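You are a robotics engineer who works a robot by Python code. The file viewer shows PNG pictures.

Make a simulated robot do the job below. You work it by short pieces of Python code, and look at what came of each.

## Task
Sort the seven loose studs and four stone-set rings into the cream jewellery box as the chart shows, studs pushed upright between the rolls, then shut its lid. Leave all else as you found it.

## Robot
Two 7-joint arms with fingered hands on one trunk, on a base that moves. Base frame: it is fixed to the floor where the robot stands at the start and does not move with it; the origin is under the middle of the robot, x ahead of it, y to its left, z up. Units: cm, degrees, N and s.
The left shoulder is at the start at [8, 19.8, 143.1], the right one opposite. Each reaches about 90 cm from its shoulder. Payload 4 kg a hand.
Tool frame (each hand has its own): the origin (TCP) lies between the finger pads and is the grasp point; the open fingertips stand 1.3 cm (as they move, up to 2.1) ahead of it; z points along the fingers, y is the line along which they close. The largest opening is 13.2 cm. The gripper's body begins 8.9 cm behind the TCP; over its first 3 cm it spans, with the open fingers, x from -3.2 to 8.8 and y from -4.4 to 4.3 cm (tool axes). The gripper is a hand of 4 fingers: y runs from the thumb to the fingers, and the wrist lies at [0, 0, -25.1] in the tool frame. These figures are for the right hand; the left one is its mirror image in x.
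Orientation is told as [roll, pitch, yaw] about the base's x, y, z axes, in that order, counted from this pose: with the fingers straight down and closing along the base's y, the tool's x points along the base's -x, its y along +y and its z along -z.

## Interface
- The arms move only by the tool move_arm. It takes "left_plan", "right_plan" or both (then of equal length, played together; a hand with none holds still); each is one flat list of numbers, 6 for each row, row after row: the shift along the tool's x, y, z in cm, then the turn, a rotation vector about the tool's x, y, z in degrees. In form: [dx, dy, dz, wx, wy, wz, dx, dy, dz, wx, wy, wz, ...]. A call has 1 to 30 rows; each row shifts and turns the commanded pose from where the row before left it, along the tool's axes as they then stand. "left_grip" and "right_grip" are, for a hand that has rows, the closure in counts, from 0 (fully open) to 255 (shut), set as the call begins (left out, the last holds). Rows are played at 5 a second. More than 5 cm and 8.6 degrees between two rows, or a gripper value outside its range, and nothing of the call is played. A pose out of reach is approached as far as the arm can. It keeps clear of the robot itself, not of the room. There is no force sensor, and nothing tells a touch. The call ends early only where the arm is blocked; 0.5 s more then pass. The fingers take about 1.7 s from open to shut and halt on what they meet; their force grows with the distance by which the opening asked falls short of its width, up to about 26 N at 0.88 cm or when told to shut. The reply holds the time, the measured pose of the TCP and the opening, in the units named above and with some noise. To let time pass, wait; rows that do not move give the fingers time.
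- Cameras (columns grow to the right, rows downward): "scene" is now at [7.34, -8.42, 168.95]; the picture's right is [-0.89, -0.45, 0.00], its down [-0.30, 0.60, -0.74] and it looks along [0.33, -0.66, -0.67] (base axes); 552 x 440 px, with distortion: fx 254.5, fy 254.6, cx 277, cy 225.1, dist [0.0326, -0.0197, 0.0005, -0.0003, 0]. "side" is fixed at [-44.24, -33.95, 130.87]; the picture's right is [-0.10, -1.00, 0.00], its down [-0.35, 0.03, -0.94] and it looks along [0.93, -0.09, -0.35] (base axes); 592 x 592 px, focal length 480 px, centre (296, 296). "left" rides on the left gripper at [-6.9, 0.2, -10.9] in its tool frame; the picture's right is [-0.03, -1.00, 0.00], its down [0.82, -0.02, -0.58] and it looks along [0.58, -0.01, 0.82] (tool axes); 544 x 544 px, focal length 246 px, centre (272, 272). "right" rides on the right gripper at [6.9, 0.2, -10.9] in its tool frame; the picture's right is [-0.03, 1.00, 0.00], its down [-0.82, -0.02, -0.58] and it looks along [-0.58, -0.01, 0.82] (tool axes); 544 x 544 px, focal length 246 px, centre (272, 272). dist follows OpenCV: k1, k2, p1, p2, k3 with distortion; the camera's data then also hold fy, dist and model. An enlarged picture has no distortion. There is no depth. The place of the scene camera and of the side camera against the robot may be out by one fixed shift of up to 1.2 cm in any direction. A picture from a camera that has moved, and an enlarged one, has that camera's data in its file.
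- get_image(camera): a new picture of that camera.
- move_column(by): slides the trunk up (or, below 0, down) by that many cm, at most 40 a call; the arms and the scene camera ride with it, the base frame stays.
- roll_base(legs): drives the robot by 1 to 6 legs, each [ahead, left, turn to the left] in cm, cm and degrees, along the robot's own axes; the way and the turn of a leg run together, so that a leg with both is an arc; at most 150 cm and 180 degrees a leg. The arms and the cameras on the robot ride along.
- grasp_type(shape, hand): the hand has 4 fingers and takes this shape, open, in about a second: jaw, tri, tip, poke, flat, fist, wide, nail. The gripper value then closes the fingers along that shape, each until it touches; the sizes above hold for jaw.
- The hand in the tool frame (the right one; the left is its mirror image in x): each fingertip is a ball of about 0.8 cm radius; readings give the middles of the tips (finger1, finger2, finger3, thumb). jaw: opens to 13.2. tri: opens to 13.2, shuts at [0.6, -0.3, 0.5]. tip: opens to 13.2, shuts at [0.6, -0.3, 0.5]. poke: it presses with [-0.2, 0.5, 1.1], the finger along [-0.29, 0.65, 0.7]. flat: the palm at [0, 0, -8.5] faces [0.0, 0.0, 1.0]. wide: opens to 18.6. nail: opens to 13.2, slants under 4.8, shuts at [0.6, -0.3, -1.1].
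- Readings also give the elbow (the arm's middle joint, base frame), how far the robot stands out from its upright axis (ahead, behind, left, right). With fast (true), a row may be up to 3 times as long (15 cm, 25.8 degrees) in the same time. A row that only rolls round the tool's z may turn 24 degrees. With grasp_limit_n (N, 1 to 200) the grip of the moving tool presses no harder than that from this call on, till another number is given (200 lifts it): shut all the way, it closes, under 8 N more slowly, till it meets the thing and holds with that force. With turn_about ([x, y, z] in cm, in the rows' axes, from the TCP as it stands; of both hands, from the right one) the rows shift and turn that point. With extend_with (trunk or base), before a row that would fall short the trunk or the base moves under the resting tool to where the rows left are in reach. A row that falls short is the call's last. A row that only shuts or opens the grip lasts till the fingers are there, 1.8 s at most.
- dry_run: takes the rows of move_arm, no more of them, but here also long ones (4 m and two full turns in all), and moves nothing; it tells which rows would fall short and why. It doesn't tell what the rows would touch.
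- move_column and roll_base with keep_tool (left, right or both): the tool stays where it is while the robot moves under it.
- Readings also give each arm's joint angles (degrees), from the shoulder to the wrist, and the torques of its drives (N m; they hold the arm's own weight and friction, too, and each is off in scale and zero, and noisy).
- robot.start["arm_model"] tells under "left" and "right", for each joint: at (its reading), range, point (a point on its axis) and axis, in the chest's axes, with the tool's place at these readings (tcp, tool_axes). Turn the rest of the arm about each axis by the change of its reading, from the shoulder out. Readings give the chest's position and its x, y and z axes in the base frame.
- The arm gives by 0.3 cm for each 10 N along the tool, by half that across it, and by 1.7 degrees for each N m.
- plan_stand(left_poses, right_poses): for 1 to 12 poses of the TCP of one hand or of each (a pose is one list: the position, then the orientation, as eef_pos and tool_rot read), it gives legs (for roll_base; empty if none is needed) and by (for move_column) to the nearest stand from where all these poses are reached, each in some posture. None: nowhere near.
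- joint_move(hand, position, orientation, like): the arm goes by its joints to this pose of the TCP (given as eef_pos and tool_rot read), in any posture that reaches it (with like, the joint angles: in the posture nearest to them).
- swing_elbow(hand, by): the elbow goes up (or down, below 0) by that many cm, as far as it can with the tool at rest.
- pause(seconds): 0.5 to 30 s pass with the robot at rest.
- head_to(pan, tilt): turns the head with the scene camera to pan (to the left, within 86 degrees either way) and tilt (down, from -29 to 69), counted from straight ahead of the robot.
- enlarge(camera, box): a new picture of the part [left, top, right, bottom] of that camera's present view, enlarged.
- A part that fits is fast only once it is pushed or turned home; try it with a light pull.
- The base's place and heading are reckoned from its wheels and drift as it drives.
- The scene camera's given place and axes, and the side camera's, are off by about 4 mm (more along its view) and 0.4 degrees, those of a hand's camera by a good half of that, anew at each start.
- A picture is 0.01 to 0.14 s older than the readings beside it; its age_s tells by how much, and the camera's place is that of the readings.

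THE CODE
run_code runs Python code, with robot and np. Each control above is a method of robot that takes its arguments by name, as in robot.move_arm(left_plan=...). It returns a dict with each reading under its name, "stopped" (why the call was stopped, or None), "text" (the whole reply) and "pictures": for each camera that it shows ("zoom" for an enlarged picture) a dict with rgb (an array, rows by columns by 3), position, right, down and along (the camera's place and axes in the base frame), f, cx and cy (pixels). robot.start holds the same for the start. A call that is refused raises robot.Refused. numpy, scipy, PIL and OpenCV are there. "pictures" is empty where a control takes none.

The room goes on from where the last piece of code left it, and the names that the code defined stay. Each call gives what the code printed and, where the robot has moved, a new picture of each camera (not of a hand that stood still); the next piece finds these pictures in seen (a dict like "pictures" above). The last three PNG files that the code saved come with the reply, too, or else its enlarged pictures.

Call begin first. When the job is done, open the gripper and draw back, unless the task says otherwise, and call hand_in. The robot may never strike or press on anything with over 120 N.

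Request:
begin()

```text
The code runs in /workdir/runs/start0.
time_s: 0.0
left_eef_pos: [31.67, -1.85, 99.47]
left_tool_rot: [0.0, 0.0, 0.1]
left_width: 13.17
left_shape: jaw
left_fingertips: [[-1.81, 7.44, 0.55], [1.86, 7.38, 0.5], [1.78, -7.39, 0.53], [-1.81, -7.4, 0.57]]
left_joint angles: [-42.4, -28.1, 55.1, 88.2, 114.7, 154.2, -112.9]
left_joint torques: [1.5, 4.28, 10.96, 6.97, -0.26, 0.05, 0.13]
left_elbow: [10.06, 17.99, 114.92]
right_eef_pos: [30.44, -34.38, 98.72]
right_tool_rot: [0.0, 0.0, 0.0]
right_width: 13.19
right_shape: jaw
right_fingertips: [[1.72, 7.43, 0.5], [-1.79, 7.42, 0.52], [-1.73, -7.39, 0.55], [1.79, -7.46, 0.54]]
right_joint angles: [33.2, -41.6, 58.4, 96.0, 119.7, 148.2, -3.5]
right_joint torques: [-0.77, 3.07, 11.52, 4.3, 0.08, -0.12, -0.11]
right_elbow: [5.74, -18.41, 115.55]
trunk travel left (down, up): [-84.0, 0.0]
robot x, y, heading: [-0.18, -0.25, -0.1]
stands out: [41.2, 27.5, 33.3, 42.7]
chest position: [0.15, -0.06, 143.04]
chest axes: [[1.0, 0.0, -0.0008], [0.0, 1.0, 0.0006], [0.0008, -0.0006, 1.0]]
head pan, tilt: [-63.2, 42.2]
at 0 s; pictures: scene, right, left, side
```

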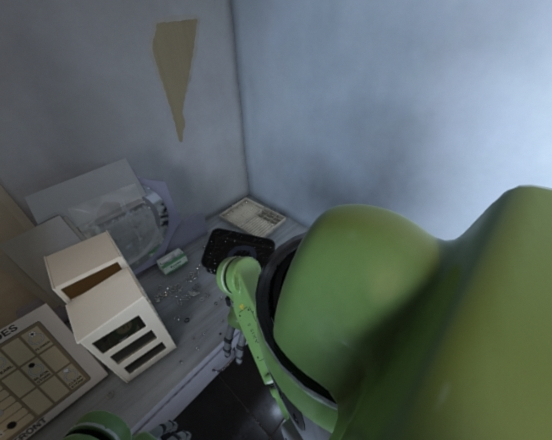

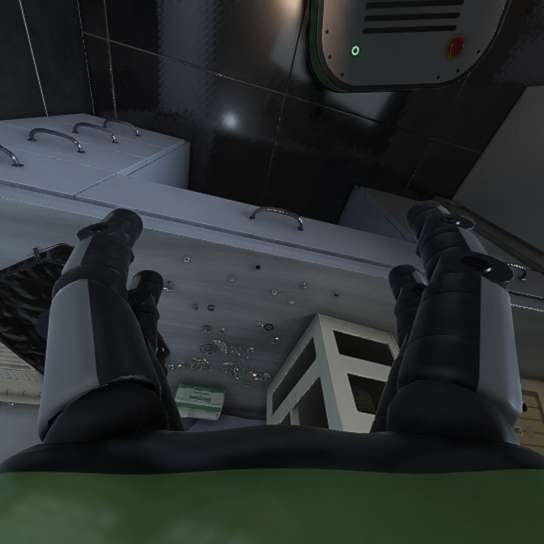

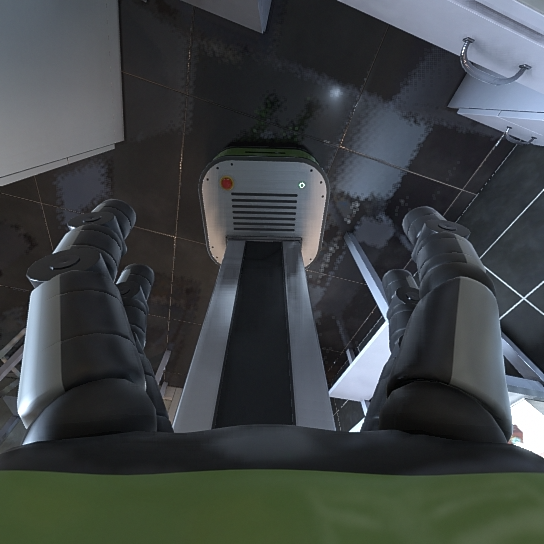

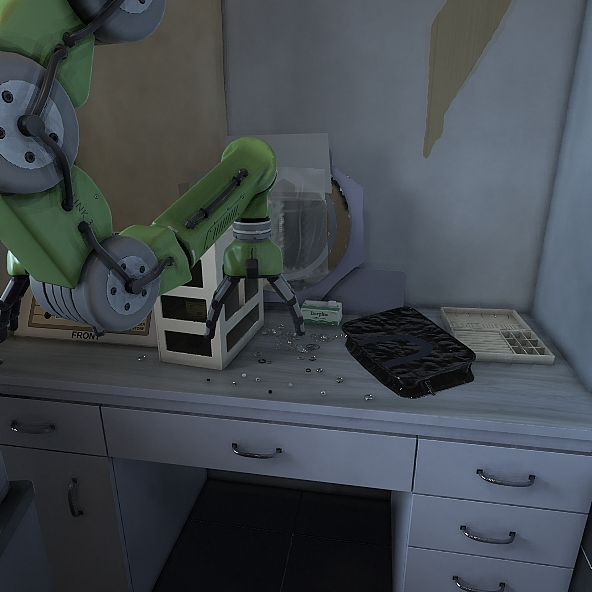

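```python
print(robot.start.keys())
print(robot.start['arm_model'])
r=robot.enlarge(camera='side', box=[130,260,400,430])
print(r['text'])
r=robot.enlarge(camera='scene', box=[0,200,240,440])
r=robot.enlarge(camera='right', box=[140,220,400,440])
```

```text
dict_keys(['stopped', 'text', 'time_s', 'left_eef_pos', 'left_tool_rot', 'left_width', 'left_shape', 'left_fingertips', 'left_joint angles', 'left_joint torques', 'left_elbow', 'right_eef_pos', 'right_tool_rot', 'right_width', 'right_shape', 'right_fingertips', 'right_joint angles', 'right_joint torques', 'right_elbow', 'trunk travel left (down, up)', 'robot x, y, heading', 'stands out', 'chest position', 'chest axes', 'head pan, tilt', 'pictures', 'arm_model'])
{'left': {'at': [-42.44, -28.12, 55.07, 88.2, 114.66, 154.15, -112.9], 'range': [[-107.0, 107.0], [-66.0, 124.0], [-26.0, 95.0], [2.0, 147.0], [-164.0, 164.0], [-164.0, 164.0], [-172.0, 172.0]], 'point': [[7.88, 19.85, 10.01], [7.88, 19.84, 0.01], [2.05, 25.17, -14.81], [10.05, 17.86, -28.14], [17.7, 10.86, -27.24], [31.56, -1.81, -18.41], [31.56, -1.81, -25.41]], 'axis': [[-0.0008, 0.0006, 1.0], [-0.6748, -0.738, -0.0001], [-0.6748, -0.738, -0.0001], [-0.6748, -0.738, -0.0001], [-0.6677, 0.6106, -0.4258], [-0.3375, 0.7981, 0.4991], [-0.0009, 0.0009, 1.0]], 'slides': [False, False, False, False, False, False, False], 'tcp': [31.58, -1.83, -43.54], 'tool_axes': [[-1.0, -0.0001, -0.0009], [-0.0001, 1.0, -0.0009], [0.0009, -0.0009, -1.0]]}, 'right': {'at': [33.23, -41.63, 58.36, 96.03, 119.7, 148.16, -3.53], 'range': [[-107.0, 107.0], [-66.0, 124.0], [-26.0, 95.0], [2.0, 147.0], [-164.0, 164.0], [-164.0, 164.0], [-172.0, 172.0]], 'point': [[7.88, -19.66, 10.04], [7.88, -19.67, 0.03], [-1.44, -13.56, -12.53], [5.51, -18.11, -27.57], [14.2, -23.81, -27.1], [30.2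, -34.29, -19.05], [30.21, -34.29, -26.05]], 'axis': [[0.0008, -0.0006, -1.0], [-0.548, -0.8365, 0.0001], [-0.548, -0.8365, 0.0001], [-0.548, -0.8365, 0.0001], [0.771, -0.5051, 0.3879], [0.8648, -0.0537, -0.4993], [0.001, -0.0006, -1.0]], 'slides': [False, False, False, False, False, False, False], 'tcp': [30.22, -34.3, -44.19], 'tool_axes': [[-1.0, 0.0001, -0.001], [0.0001, 1.0, -0.0006], [0.001, -0.0006, -1.0]]}}
2.19 times; it has an f, cx and cy of its own
at 0 s; pictures: 002_zoom.png, 003_zoom.png, 004_zoom.png
```

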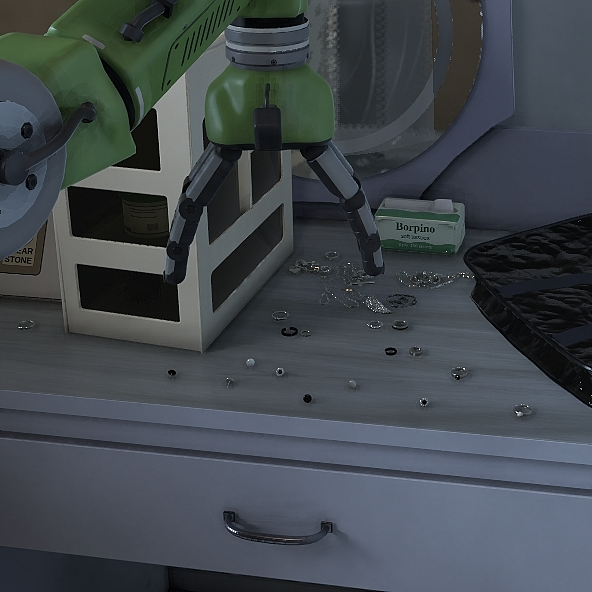

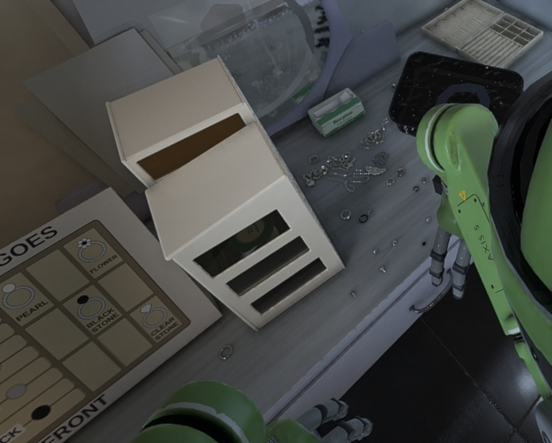

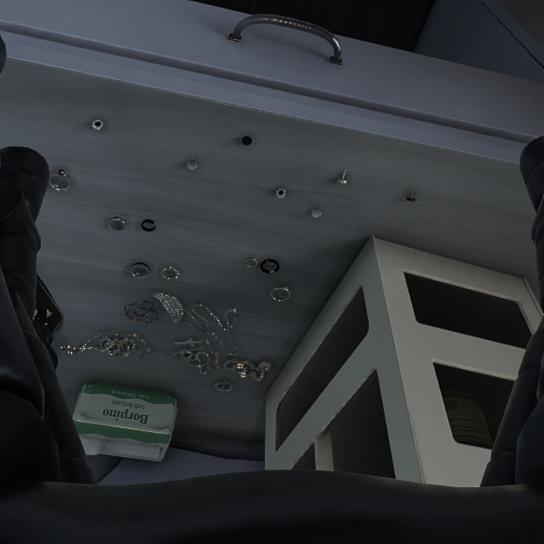

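```python
r=robot.enlarge(camera='side', box=[420,270,580,400])
r=robot.head_to(pan=5,tilt=45)
print(r['text'])
r=robot.enlarge(camera='scene', box=[120,100,400,380])
```

```text
time_s: 1.8
left_eef_pos: [31.64, -1.83, 99.48]
left_tool_rot: [0.0, 0.1, 0.1]
left_width: 13.17
left_shape: jaw
left_fingertips: [[-1.81, 7.44, 0.55], [1.86, 7.38, 0.5], [1.78, -7.39, 0.53], [-1.81, -7.4, 0.57]]
left_joint angles: [-42.5, -28.2, 55.2, 88.1, 114.6, 154.3, -113.0]
left_joint torques: [1.13, 4.65, 10.3, 7.15, -0.24, 0.0, 0.08]
left_elbow: [10.06, 17.99, 114.92]
right_eef_pos: [30.44, -34.36, 98.71]
right_tool_rot: [0.1, 0.1, 0.0]
right_width: 13.19
right_shape: jaw
right_fingertips: [[1.72, 7.43, 0.5], [-1.79, 7.42, 0.52], [-1.73, -7.39, 0.55], [1.79, -7.46, 0.54]]
right_joint angles: [33.2, -41.6, 58.4, 96.0, 119.7, 148.2, -3.6]
right_joint torques: [-0.2, 2.98, 11.51, 3.85, 0.1, -0.08, -0.09]
right_elbow: [5.74, -18.41, 115.55]
trunk travel left (down, up): [-84.0, 0.0]
robot x, y, heading: [-0.18, -0.25, -0.1]
stands out: [41.2, 27.5, 33.3, 42.7]
chest position: [0.15, -0.05, 143.04]
chest axes: [[1.0, 0.0, -0.0008], [0.0, 1.0, 0.0006], [0.0008, -0.0006, 1.0]]
head pan, tilt: [5.1, 44.9]
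at 2 s; pictures: scene, side, 005_zoom.png, 007_zoom.png
```

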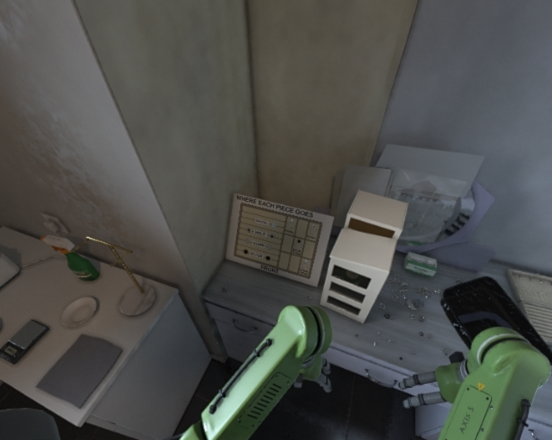

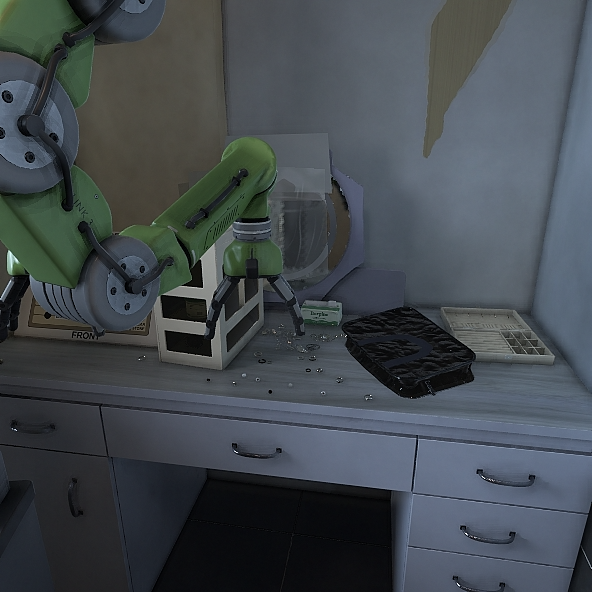

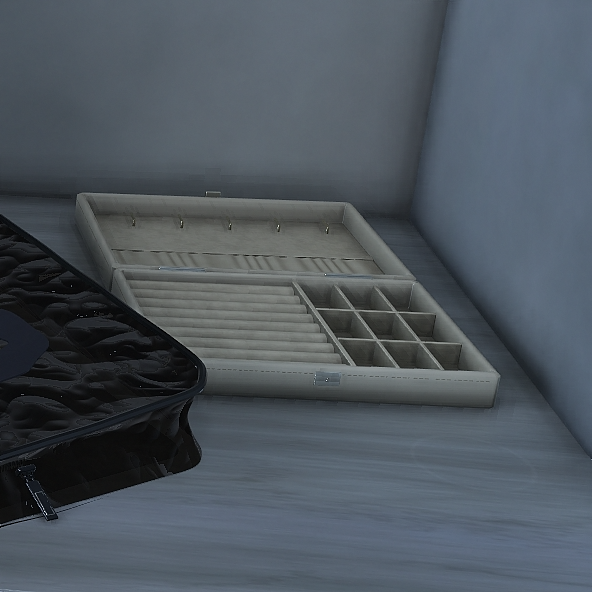

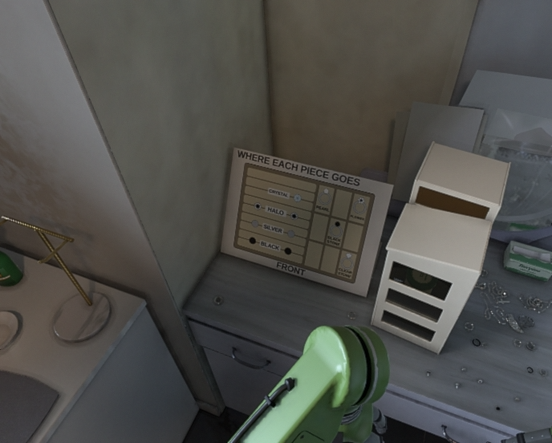

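```python
from PIL import Image
import cv2
r=robot.enlarge(camera='scene', box=[222,185,338,293])
p=r['pictures']['zoom']
print({k:v for k,v in p.items() if k!='rgb'})
im=p['rgb']; print(im.shape)
Image.fromarray(im).resize((im.shape[1]*2,im.shape[0]*2),Image.LANCZOS).save('chart.png')
```

```text
{'position': array([ 12.18,   0.71, 168.52]), 'right': array([ 8.840e-02, -9.961e-01, -7.000e-04]), 'down': array([-0.7037, -0.062 , -0.7078]), 'along': array([ 0.7049,  0.0631, -0.7065]), 'f': 1046.5, 'cx': 263.5, 'cy': 164.6, 'age_s': 0.023}
(443, 552, 3)
at 2 s; pictures: chart.png
```

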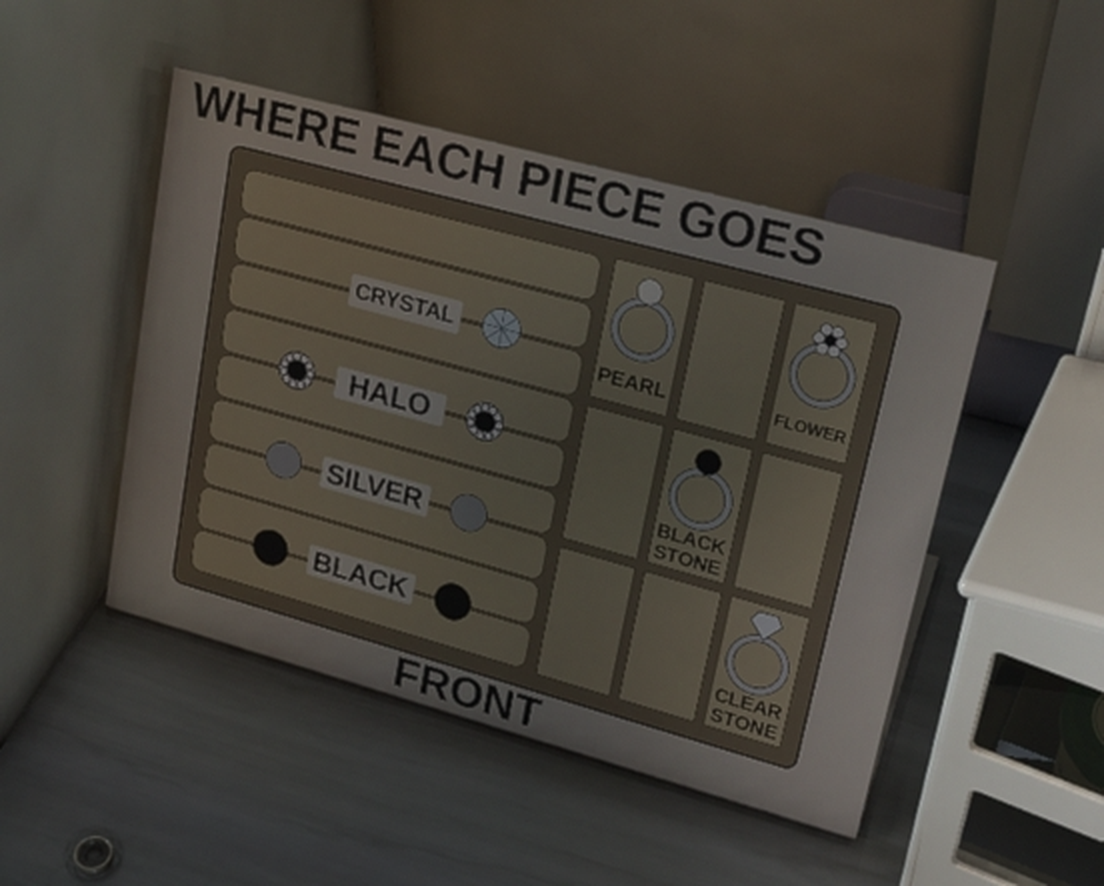

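```python
from scipy.spatial.transform import Rotation as Rot
def ray(p,u,v):
    x=(u-p['cx'])/p['f']; y=(v-p['cy'])/p.get('fy',p['f'])
    if 'dist' in p and p['dist'] is not None:
        K=np.array([[p['f'],0,p['cx']],[0,p.get('fy',p['f']),p['cy']],[0,0,1.]])
        x,y=cv2.undistortPoints(np.array([[[u,v]]],float),K,np.array(p['dist'],float))[0,0]
    d=np.array(p['along'])+x*np.array(p['right'])+y*np.array(p['down'])
    return np.array(p['position'],float),d/np.linalg.norm(d)
def onz(p,u,v,z):
    o,d=ray(p,u,v); return o+d*(z-o[2])/d[2]
def tri(obs):
    A=np.zeros((3,3));b=np.zeros(3);R=[]
    for p,u,v in obs:
        o,d=ray(p,u,v);M=np.eye(3)-np.outer(d,d);A+=M;b+=M@o;R.append((o,M))
    X=np.linalg.solve(A,b)
    return X,[round(float(np.linalg.norm(M@(X-o))),2) for o,M in R]
def proj(p,X):
    d=np.array(X,float)-p['position'];z=d@p['along']
    return np.array([p['cx']+p['f']*(d@p['right'])/z,p['cy']+p.get('fy',p['f'])*(d@p['down'])/z])
def zoom(cam,box):
    return robot.enlarge(camera=cam,box=[int(round(b)) for b in box])['pictures']['zoom']
def save(p,name,s=2,gain=None,gamma=0.7):
    im=p['rgb'] if isinstance(p,dict) else p
    im=im.astype(float)/255
    if gain is None: gain=min(2.5,0.95/max(np.percentile(im,99.5),0.05))
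    im=(np.clip(im*gain,0,1)**gamma*255).astype(np.uint8)
    Image.fromarray(im).resize((int(im.shape[1]*s),int(im.shape[0]*s)),Image.LANCZOS).save(name)
print({k:v for k,v in seen['scene'].items() if k!='rgb'})
zs=zoom('side',[195,320,385,420]); save(zs,'a.png')
zr=zoom('right',[155,245,355,395]); save(zr,'b.png')
zc=zoom('scene',[350,265,460,375]); save(zc,'c.png')
print(zs['rgb'].shape,zr['rgb'].shape,zc['rgb'].shape)
```

```text
{'position': array([ 12.18,   0.71, 168.52]), 'right': array([ 8.840e-02, -9.961e-01, -7.000e-04]), 'down': array([-0.7037, -0.062 , -0.7078]), 'along': array([ 0.7049,  0.0631, -0.7065]), 'f': 254.5, 'cx': 277.0, 'cy': 225.1, 'fy': 254.6, 'dist': array([ 0.0326, -0.0197,  0.0005, -0.0003,  0.    ]), 'model': 'radial', 'age_s': 0.023}
(592, 592, 3) (544, 544, 3) (443, 552, 3)
at 2 s; pictures: a.png, b.png, c.png
```

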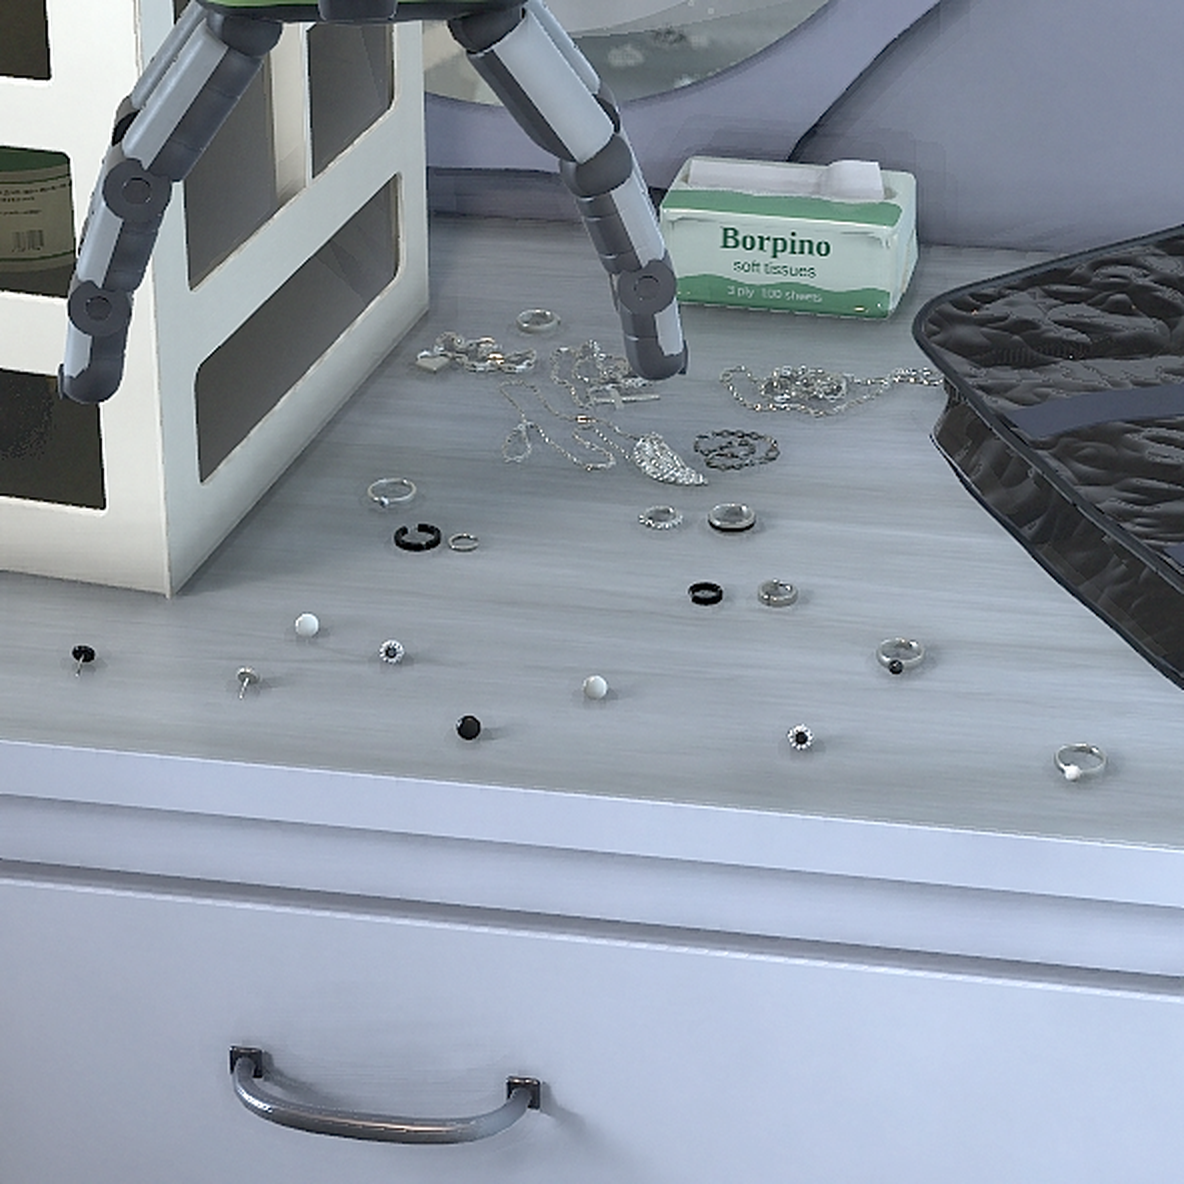

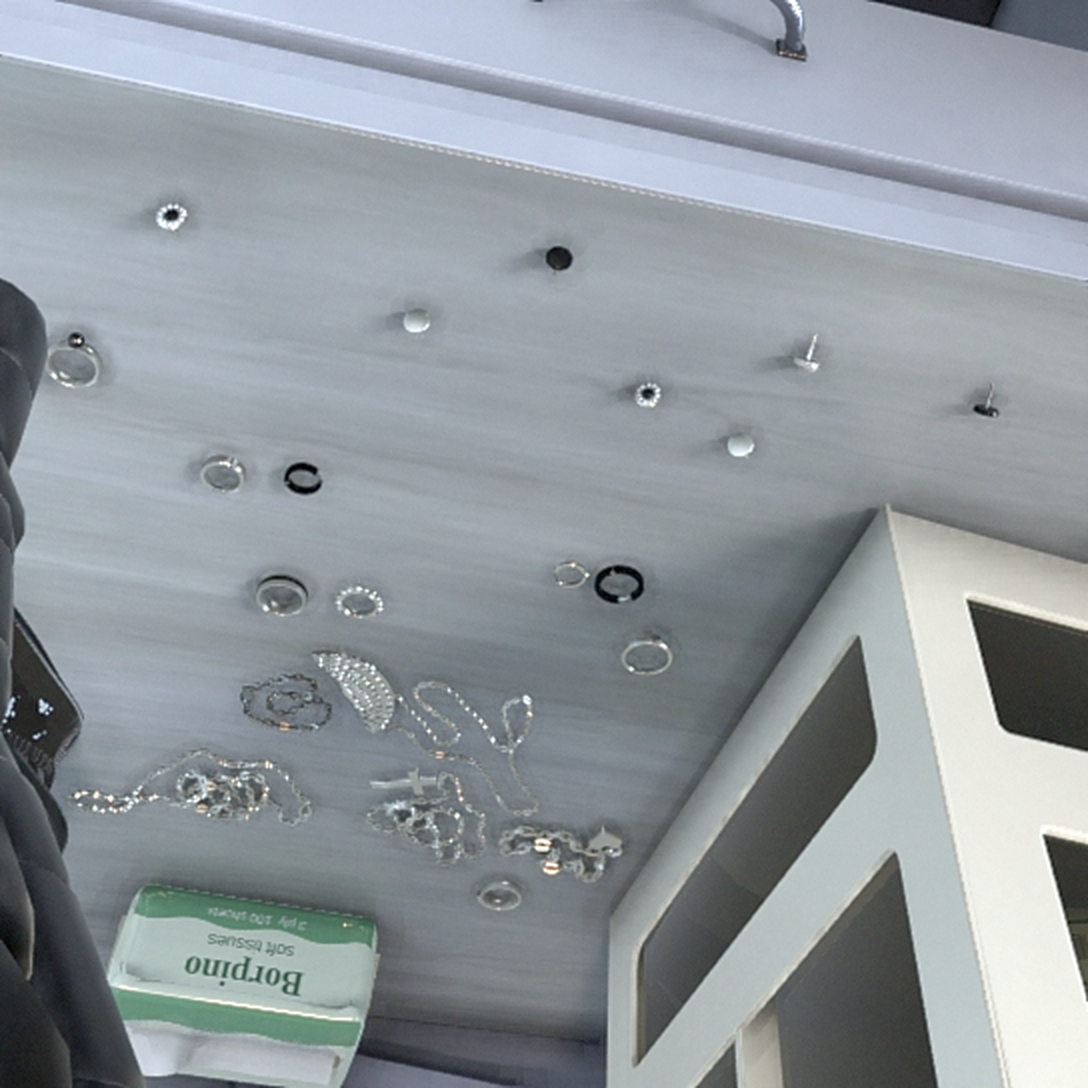

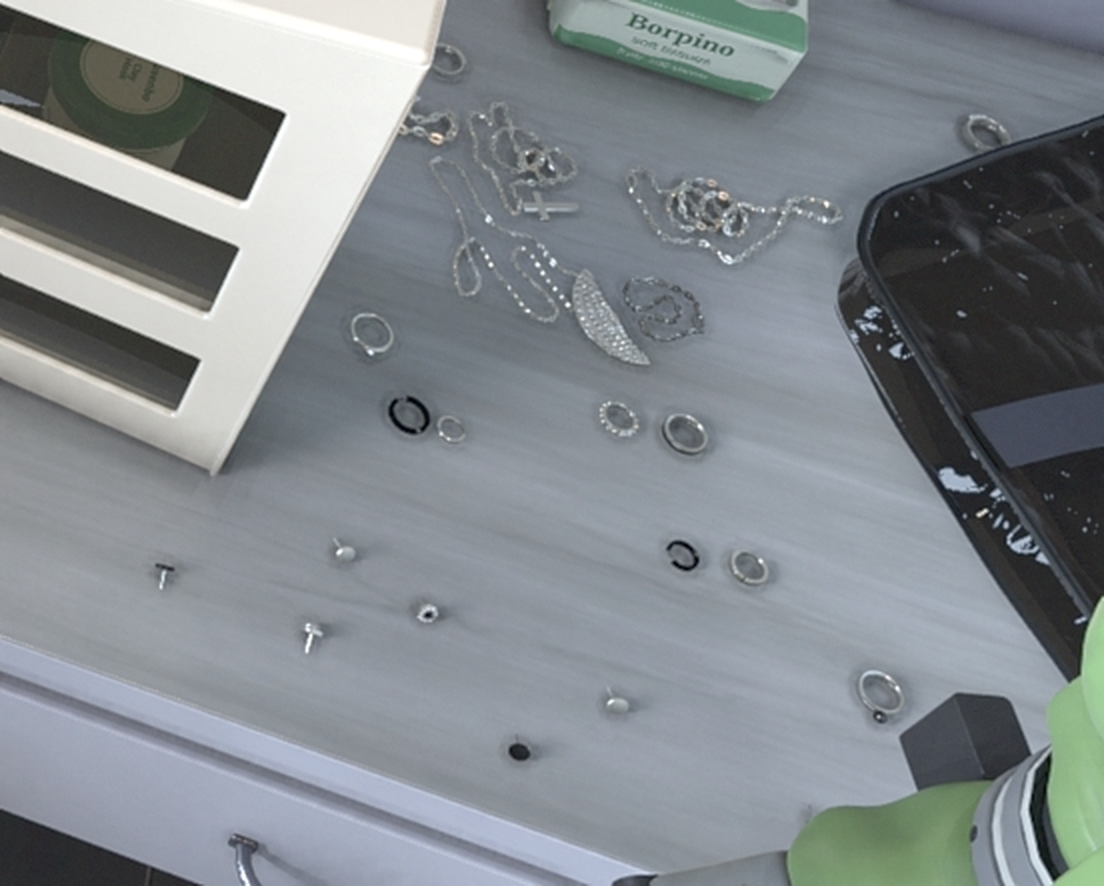

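```python
O={'black1':((83,654),(986,410),(163,568)),'crystal':((247,676),(807,362),(313,630)),'silver1':((307,625),(740,445),(344,552)),
'halo1':((391,652),(648,394),(427,613)),'black2':((468,727),(559,258),(519,751)),'silver2':((595,687),(416,320),(617,704)),
'halo2':((800,737),(171,215),None),'rclear':((391,491),(647,657),(371,333)),'rblack':((900,653),(74,365),(880,692)),'corner':((170,597),(888,506),(214,474))}
for k,o in O.items():
    obs=[(p,q[0]/2,q[1]/2) for p,q in zip((zs,zr,zc),o) if q]
    X,e=tri(obs);print(k,X.round(2),e)
z1=zoom('side',[95,310,195,410]); save(z1,'a.png',1.5)
z2=zoom('scene',[205,255,335,345]); save(z2,'b.png',2)
```

```text
black1 [ 51.57 -23.85  76.33] [0.44, 0.5, 0.29]
crystal [ 49.38 -29.78  76.42] [0.49, 0.51, 0.4]
silver1 [ 52.94 -31.83  76.31] [0.46, 0.49, 0.37]
halo1 [ 50.58 -34.84  76.39] [0.47, 0.54, 0.41]
black2 [ 45.28 -37.38  76.34] [0.45, 0.55, 0.47]
silver2 [ 47.55 -41.95  76.29] [0.43, 0.54, 0.49]
halo2 [ 44.77 -48.8   75.13] [0.1, 0.1]
rclear [ 63.7  -35.14  76.16] [0.5, 0.48, 0.38]
rblack [ 49.18 -53.16  76.05] [0.44, 0.61, 0.62]
corner [ 56.1  -26.7   76.05] [0.5, 0.51, 0.36]
at 2 s; pictures: a.png, b.png
```

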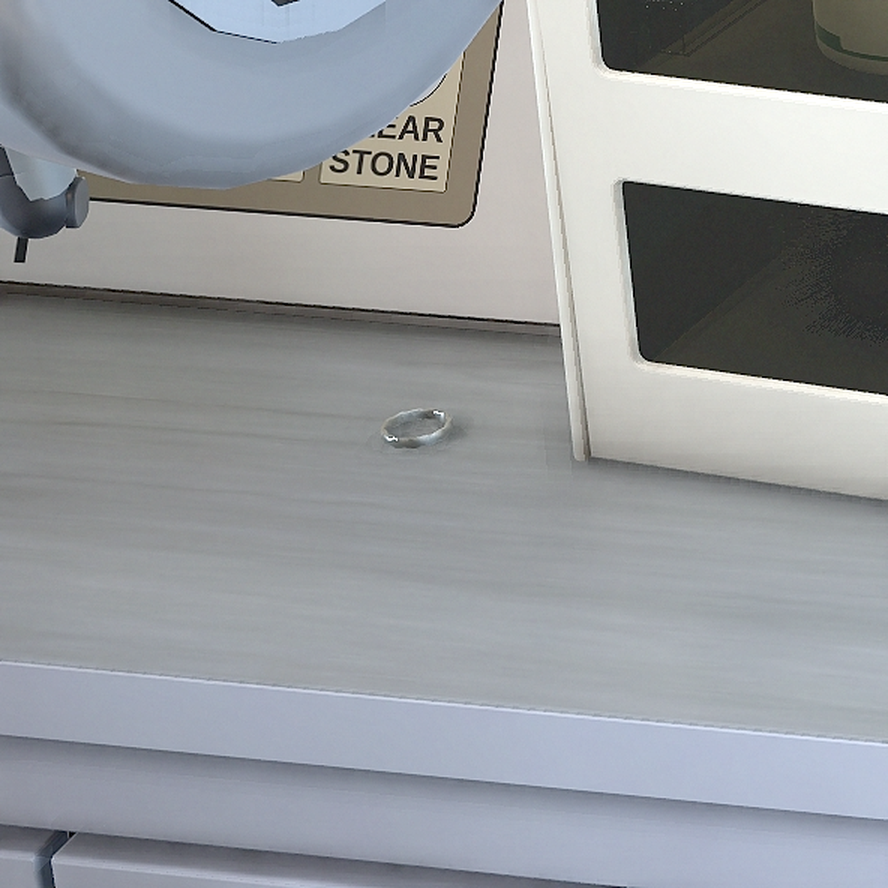

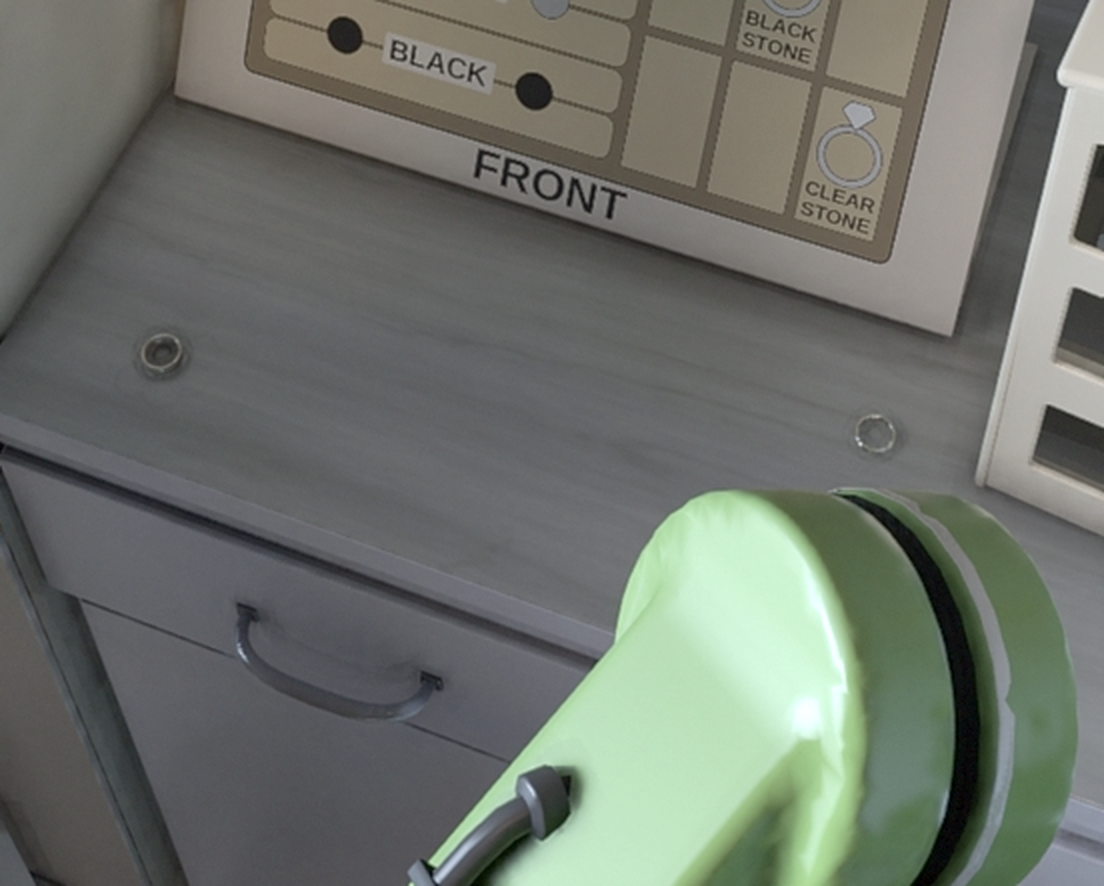

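```python
S=robot.get_image(camera='side')['pictures']['side']
for n,(u,v) in {'edgeL':(195,388),'edgeR':(590,425),'boxFR':(553,363),'wallcorner':(531,314),'wallfront':(590,390),'bagfront':(413,398),'bagR':(475,380),'bagL':(346,347)}.items():
    print(n,onz(S,u,v,75.6).round(1))
print(onz(zs,0,742/2,75.6),onz(zs,592,848/2,75.6))
print(onz(zr,0,54/2,75.6),onz(zr,544,278/2,75.6))
r=robot.head_to(pan=-30,tilt=45)
z2=zoom('scene',[200,150,360,290]); save(z2,'b.png',2)
```

```text
edgeL [ 48.8 -21.   75.6]
edgeR [ 27.7 -97.8  75.6]
boxFR [  51.9 -105.6   75.6]
wallcorner [  81.7 -117.5   75.6]
wallfront [  39.5 -106.3   75.6]
bagfront [ 40.2 -67.1  75.6]
bagR [ 46.1 -83.4  75.6]
bagL [ 65.3 -57.7  75.6]
[ 46.30430529 -21.23987679  75.6       ] [ 36.09876622 -59.89847963  75.6       ]
[ 39.16461318 -52.25248036  75.6       ] [ 47.5447804  -20.89273647  75.6       ]
at 3 s; pictures: scene, side, b.png
```

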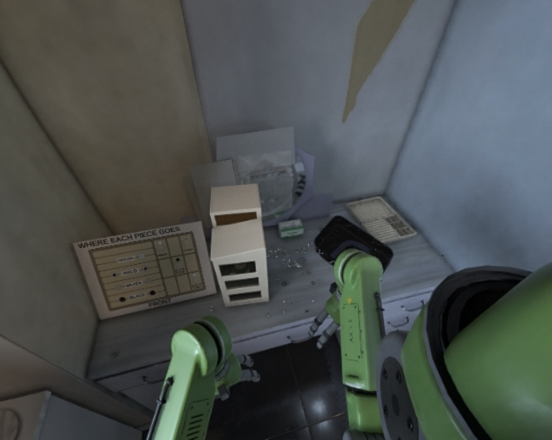

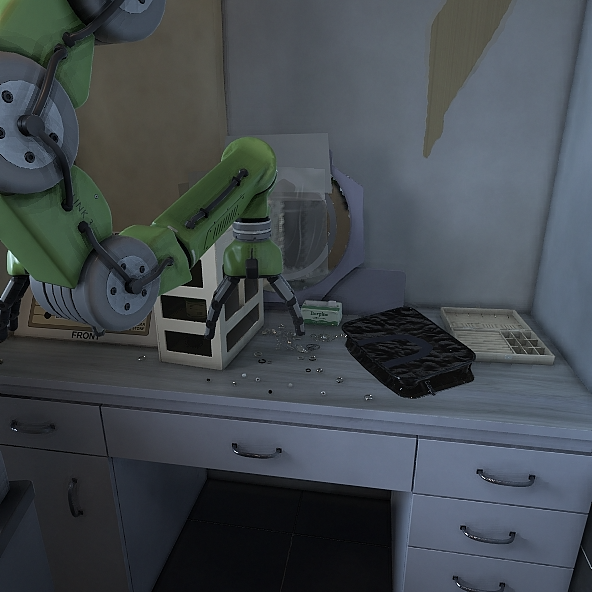

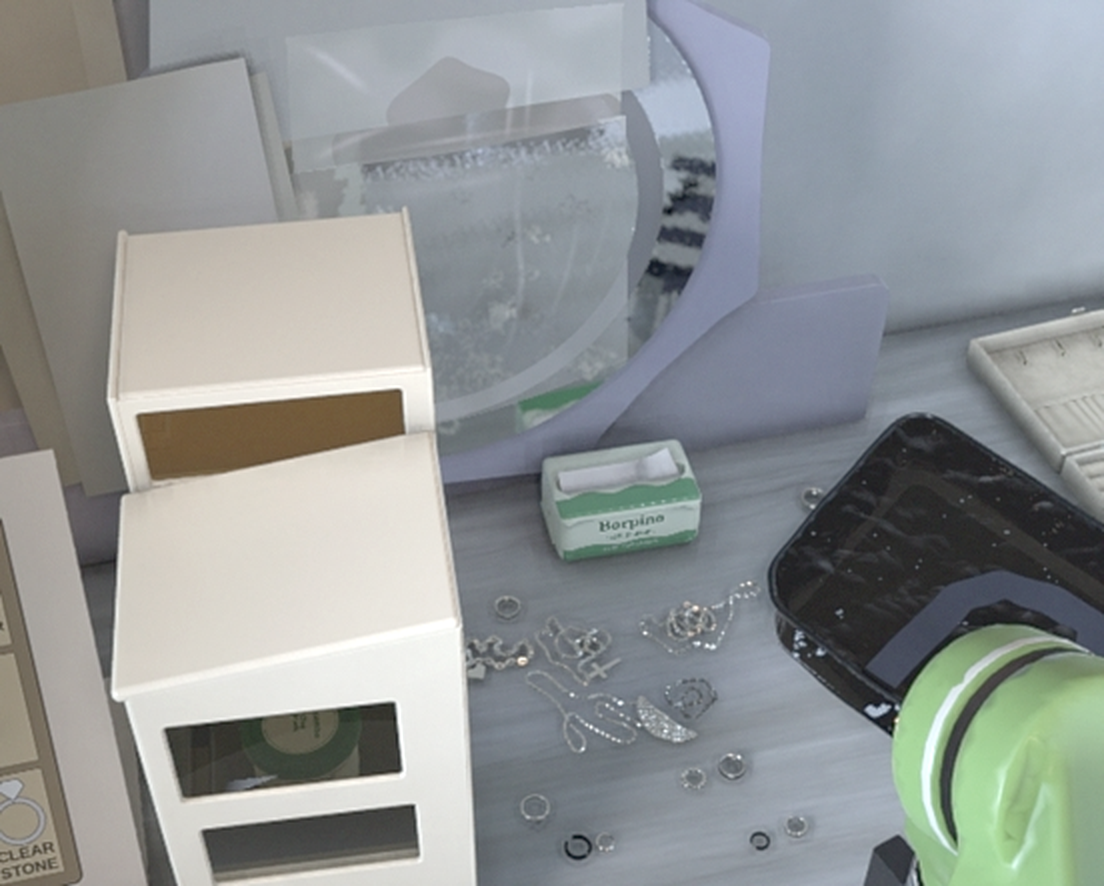

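```python
def brief(r,h='right'):
    print('t',r['time_s'],'stopped',r['stopped'],h,r[h+'_eef_pos'],r[h+'_tool_rot'],'w',r[h+'_width'],r[h+'_shape'],r[h+'_fingertips'])
r=robot.grasp_type(shape='nail',hand='right');brief(r)
for g in [160,200,220,235,255]:
    r=robot.move_arm(right_plan=[0]*6,right_grip=g);brief(r)
    if g==220:
        za=zoom('side',[205,255,305,355]); save(za,'a.png',1.5)
        zb=zoom('right',[122,122,422,422]); save(zb,'b.png',1.5)
zb=zoom('side',[205,255,305,355]); save(zb,'c.png',1.5)
```

```text
t 4.1 stopped None right [30.43, -34.37, 98.71] [0.1, 0.1, 0.0] w 13.19 nail [[1.72, 7.43, 0.5], [-1.79, 7.42, 0.52], [-1.73, -7.39, 0.55], [1.79, -7.46, 0.54]]
t 7.0 stopped None right [30.29, -34.35, 98.78] [0.1, 0.1, 0.0] w 4.93 nail [[1.76, 3.19, -1.1], [-1.83, 3.19, -1.01], [-1.77, -3.22, -1.07], [1.79, -3.3, -1.05]]
t 8.3 stopped None right [30.29, -34.35, 98.78] [0.1, 0.1, 0.0] w 2.57 nail [[1.87, 1.91, -1.25], [-1.82, 1.84, -1.18], [-1.81, -1.78, -1.2], [1.72, -2.09, -1.08]]
t 9.3 stopped None right [30.29, -34.35, 98.78] [0.1, 0.1, 0.0] w 1.54 nail [[1.8, 1.46, -1.19], [-1.84, 1.53, -1.19], [-1.79, -1.48, -1.22], [1.76, -1.6, -1.09]]
t 10.2 stopped None right [30.29, -34.35, 98.78] [0.1, 0.1, 0.0] w 0.95 nail [[1.8, 1.12, -1.2], [-1.8, 1.07, -1.17], [-1.77, -1.13, -1.18], [1.85, -1.29, -1.1]]
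t 11.3 stopped None right [30.29, -34.35, 98.78] [0.1, 0.1, 0.0] w 0.0 nail [[1.81, 0.58, -1.06], [-1.8, 0.61, -1.0], [-1.72, -0.67, -1.17], [1.86, -0.58, -1.13]]
at 11 s; pictures: scene, right, side, a.png, b.png, c.png
```

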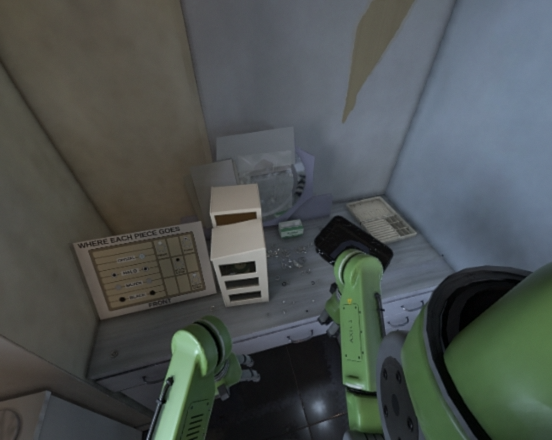

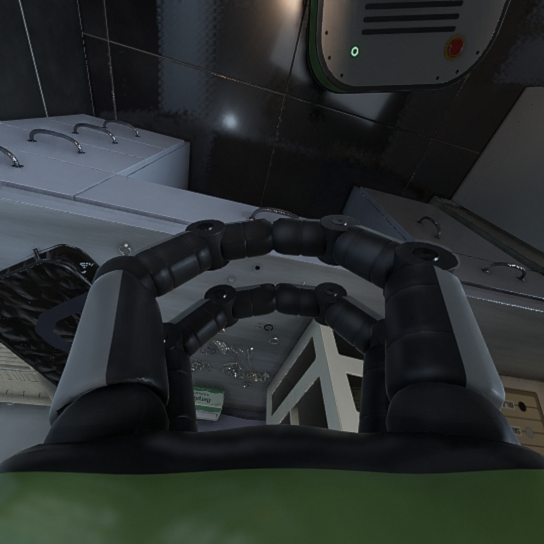

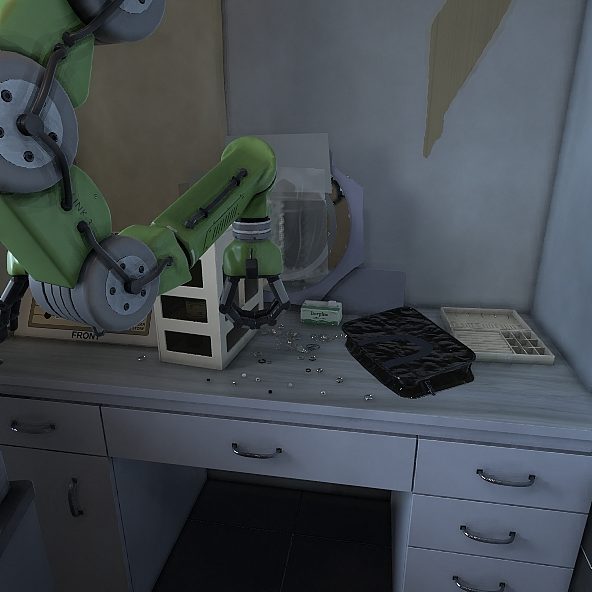

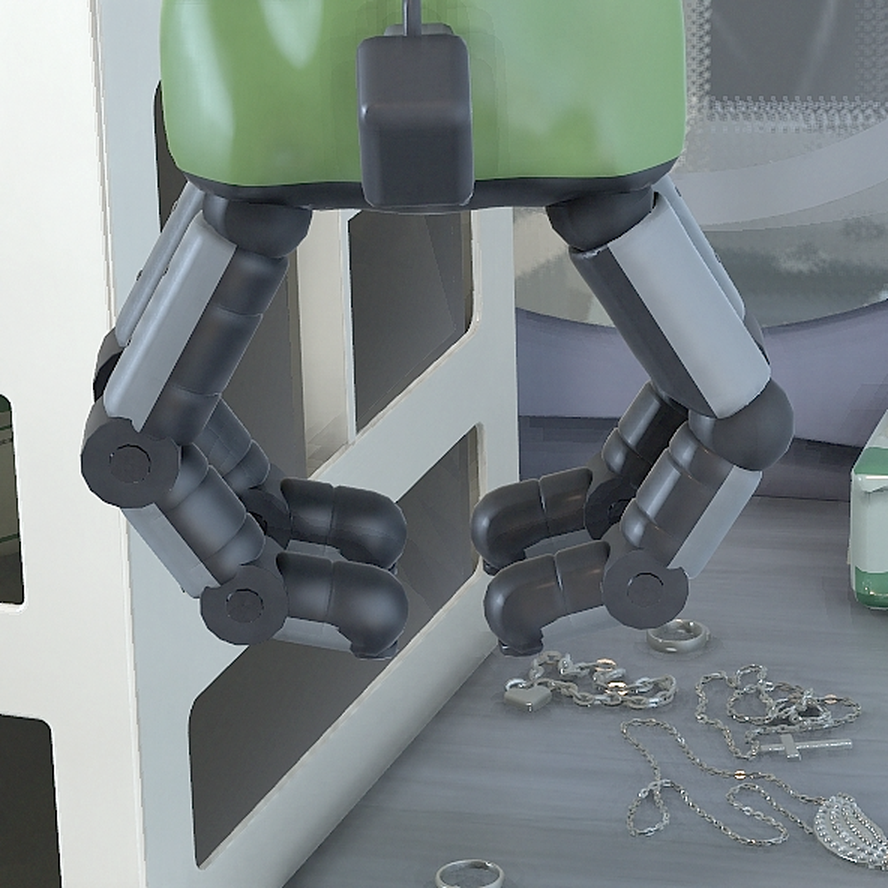

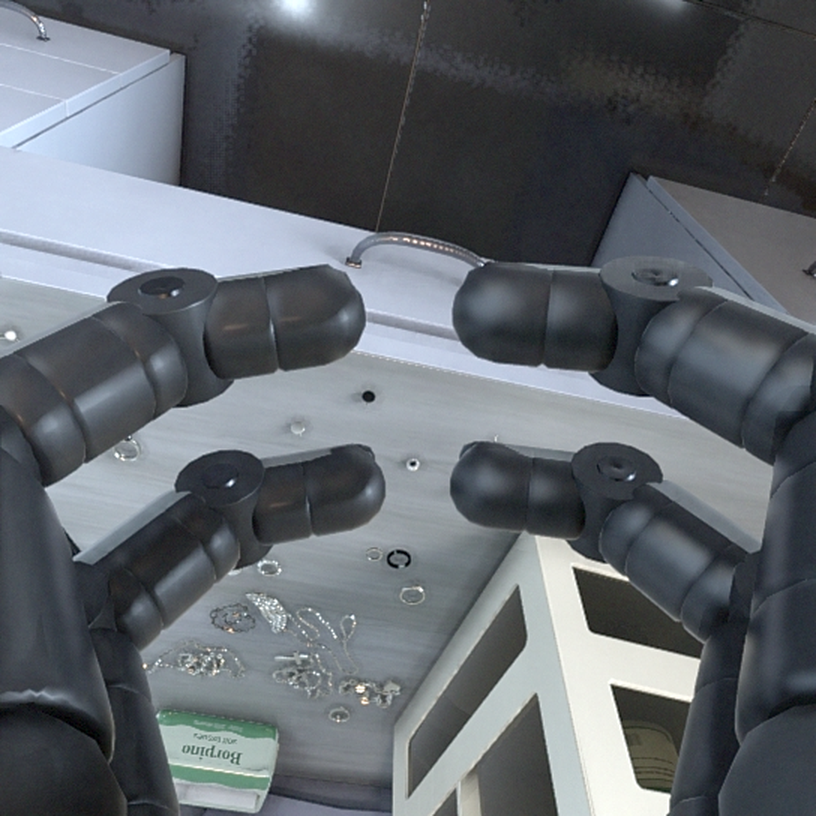

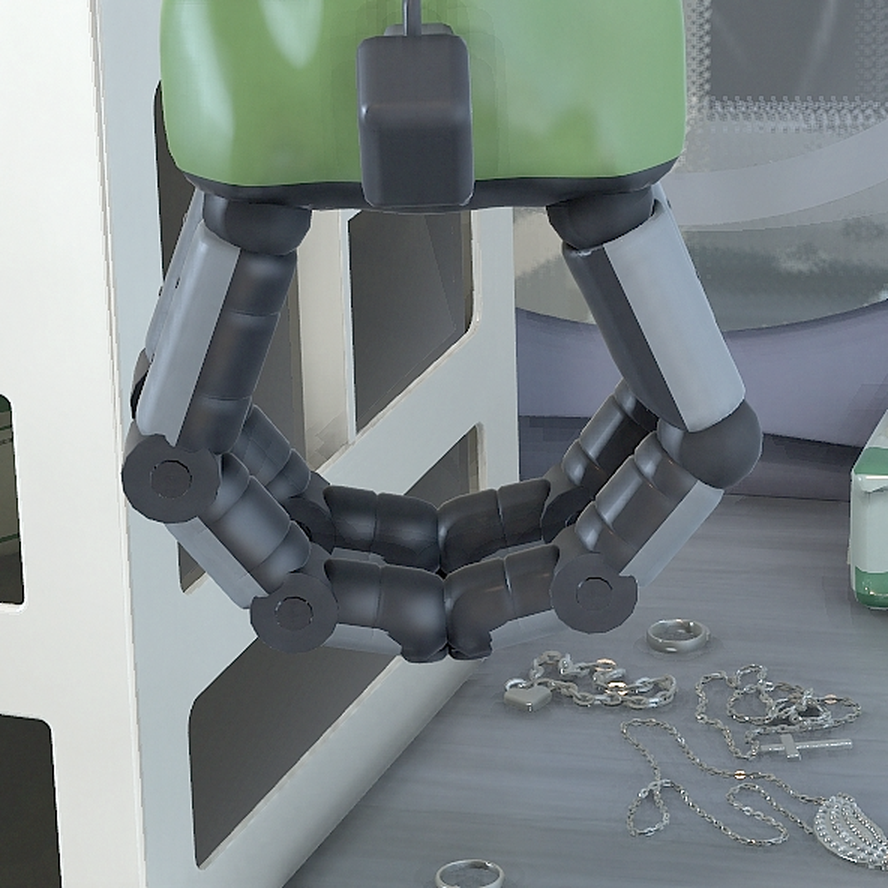

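```python
ims=[]
for sh in ['tip','tri','jaw']:
    r=robot.grasp_type(shape=sh,hand='right');brief(r)
    for g in [200,230,255]:
        r=robot.move_arm(right_plan=[0]*6,right_grip=g);brief(r)
        if g==230:
            za=zoom('side',[205,255,305,355]); zb=zoom('right',[122,122,422,422])
    zc_=zoom('side',[205,255,305,355])
    im=np.hstack([za['rgb'],cv2.resize(zb['rgb'],(592,592)),zc_['rgb']]); save(im,sh+'.png',1)
```

```text
t 12.2 stopped None right [30.29, -34.35, 98.78] [0.1, 0.1, 0.0] w 12.43 tip [[1.82, 6.77, 0.81], [-1.77, 6.83, 0.66], [-1.78, -6.94, 0.7], [1.83, -6.82, 0.73]]
t 15.0 stopped None right [30.29, -34.35, 98.78] [0.1, 0.1, 0.0] w 2.84 tip [[1.8, 2.16, 0.46], [-1.82, 2.17, 0.55], [-1.8, -2.11, 0.48], [1.78, -2.27, 0.51]]
t 16.2 stopped None right [30.29, -34.35, 98.78] [0.1, 0.1, 0.0] w 1.14 tip [[1.8, 1.18, 0.5], [-1.82, 1.24, 0.5], [-1.77, -1.21, 0.51], [1.82, -1.4, 0.53]]
t 17.4 stopped None right [30.29, -34.35, 98.78] [0.1, 0.1, 0.0] w 0.0 tip [[1.83, 0.59, 0.53], [-1.76, 0.51, 0.5], [-1.81, -0.55, 0.59], [1.81, -0.36, 0.55]]
t 18.2 stopped None right [30.29, -34.35, 98.78] [0.1, 0.1, 0.0] w 12.5 tri [[1.77, 6.79, 0.68], [-1.87, 6.91, 0.7], [-1.82, -6.79, 0.61], [1.84, -7.13, 0.64]]
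t 20.7 stopped None right [30.29, -34.35, 98.78] [0.1, 0.1, 0.0] w 2.95 tri [[1.74, 2.03, 0.42], [-1.8, 1.99, 0.51], [-1.74, -2.07, 0.5], [1.84, -2.28, 0.48]]
t 22.0 stopped None right [30.29, -34.35, 98.78] [0.1, 0.1, 0.0] w 1.33 tri [[1.79, 1.38, 0.5], [-1.83, 1.43, 0.48], [-1.84, -1.39, 0.56], [1.83, -1.44, 0.44]]
t 23.1 stopped None right [30.29, -34.35, 98.78] [0.1, 0.1, 0.0] w 0.02 tri [[1.85, 0.45, 0.49], [-1.83, 0.48, 0.66], [-1.84, -0.5, 0.56], [1.8, -0.59, 0.5]]
t 24.0 stopped None right [30.29, -34.35, 98.78] [0.1, 0.1, 0.0] w 12.27 jaw [[1.77, 6.81, 0.83], [-1.8, 6.72, 0.9], [-1.84, -6.71, 0.75], [1.85, -7.06, 0.59]]
t 26.8 stopped None right [30.29, -34.35, 98.78] [0.1, 0.1, 0.0] w 2.88 jaw [[1.85, 2.19, 0.43], [-1.8, 2.23, 0.51], [-1.71, -2.15, 0.53], [1.8, -2.15, 0.5]]
t 28.1 stopped None right [30.29, -34.35, 98.78] [0.1, 0.1, 0.0] w 1.28 jaw [[1.76, 1.21, 0.48], [-1.83, 1.24, 0.49], [-1.71, -1.27, 0.47], [1.81, -1.35, 0.47]]
t 29.2 stopped None right [30.29, -34.35, 98.78] [0.1, 0.1, 0.0] w 0.0 jaw [[1.8, 0.52, 0.49], [-1.83, 0.53, 0.48], [-1.79, -0.58, 0.51], [1.74, -0.56, 0.53]]
at 29 s; pictures: scene, side, tip.png, tri.png, jaw.png
```

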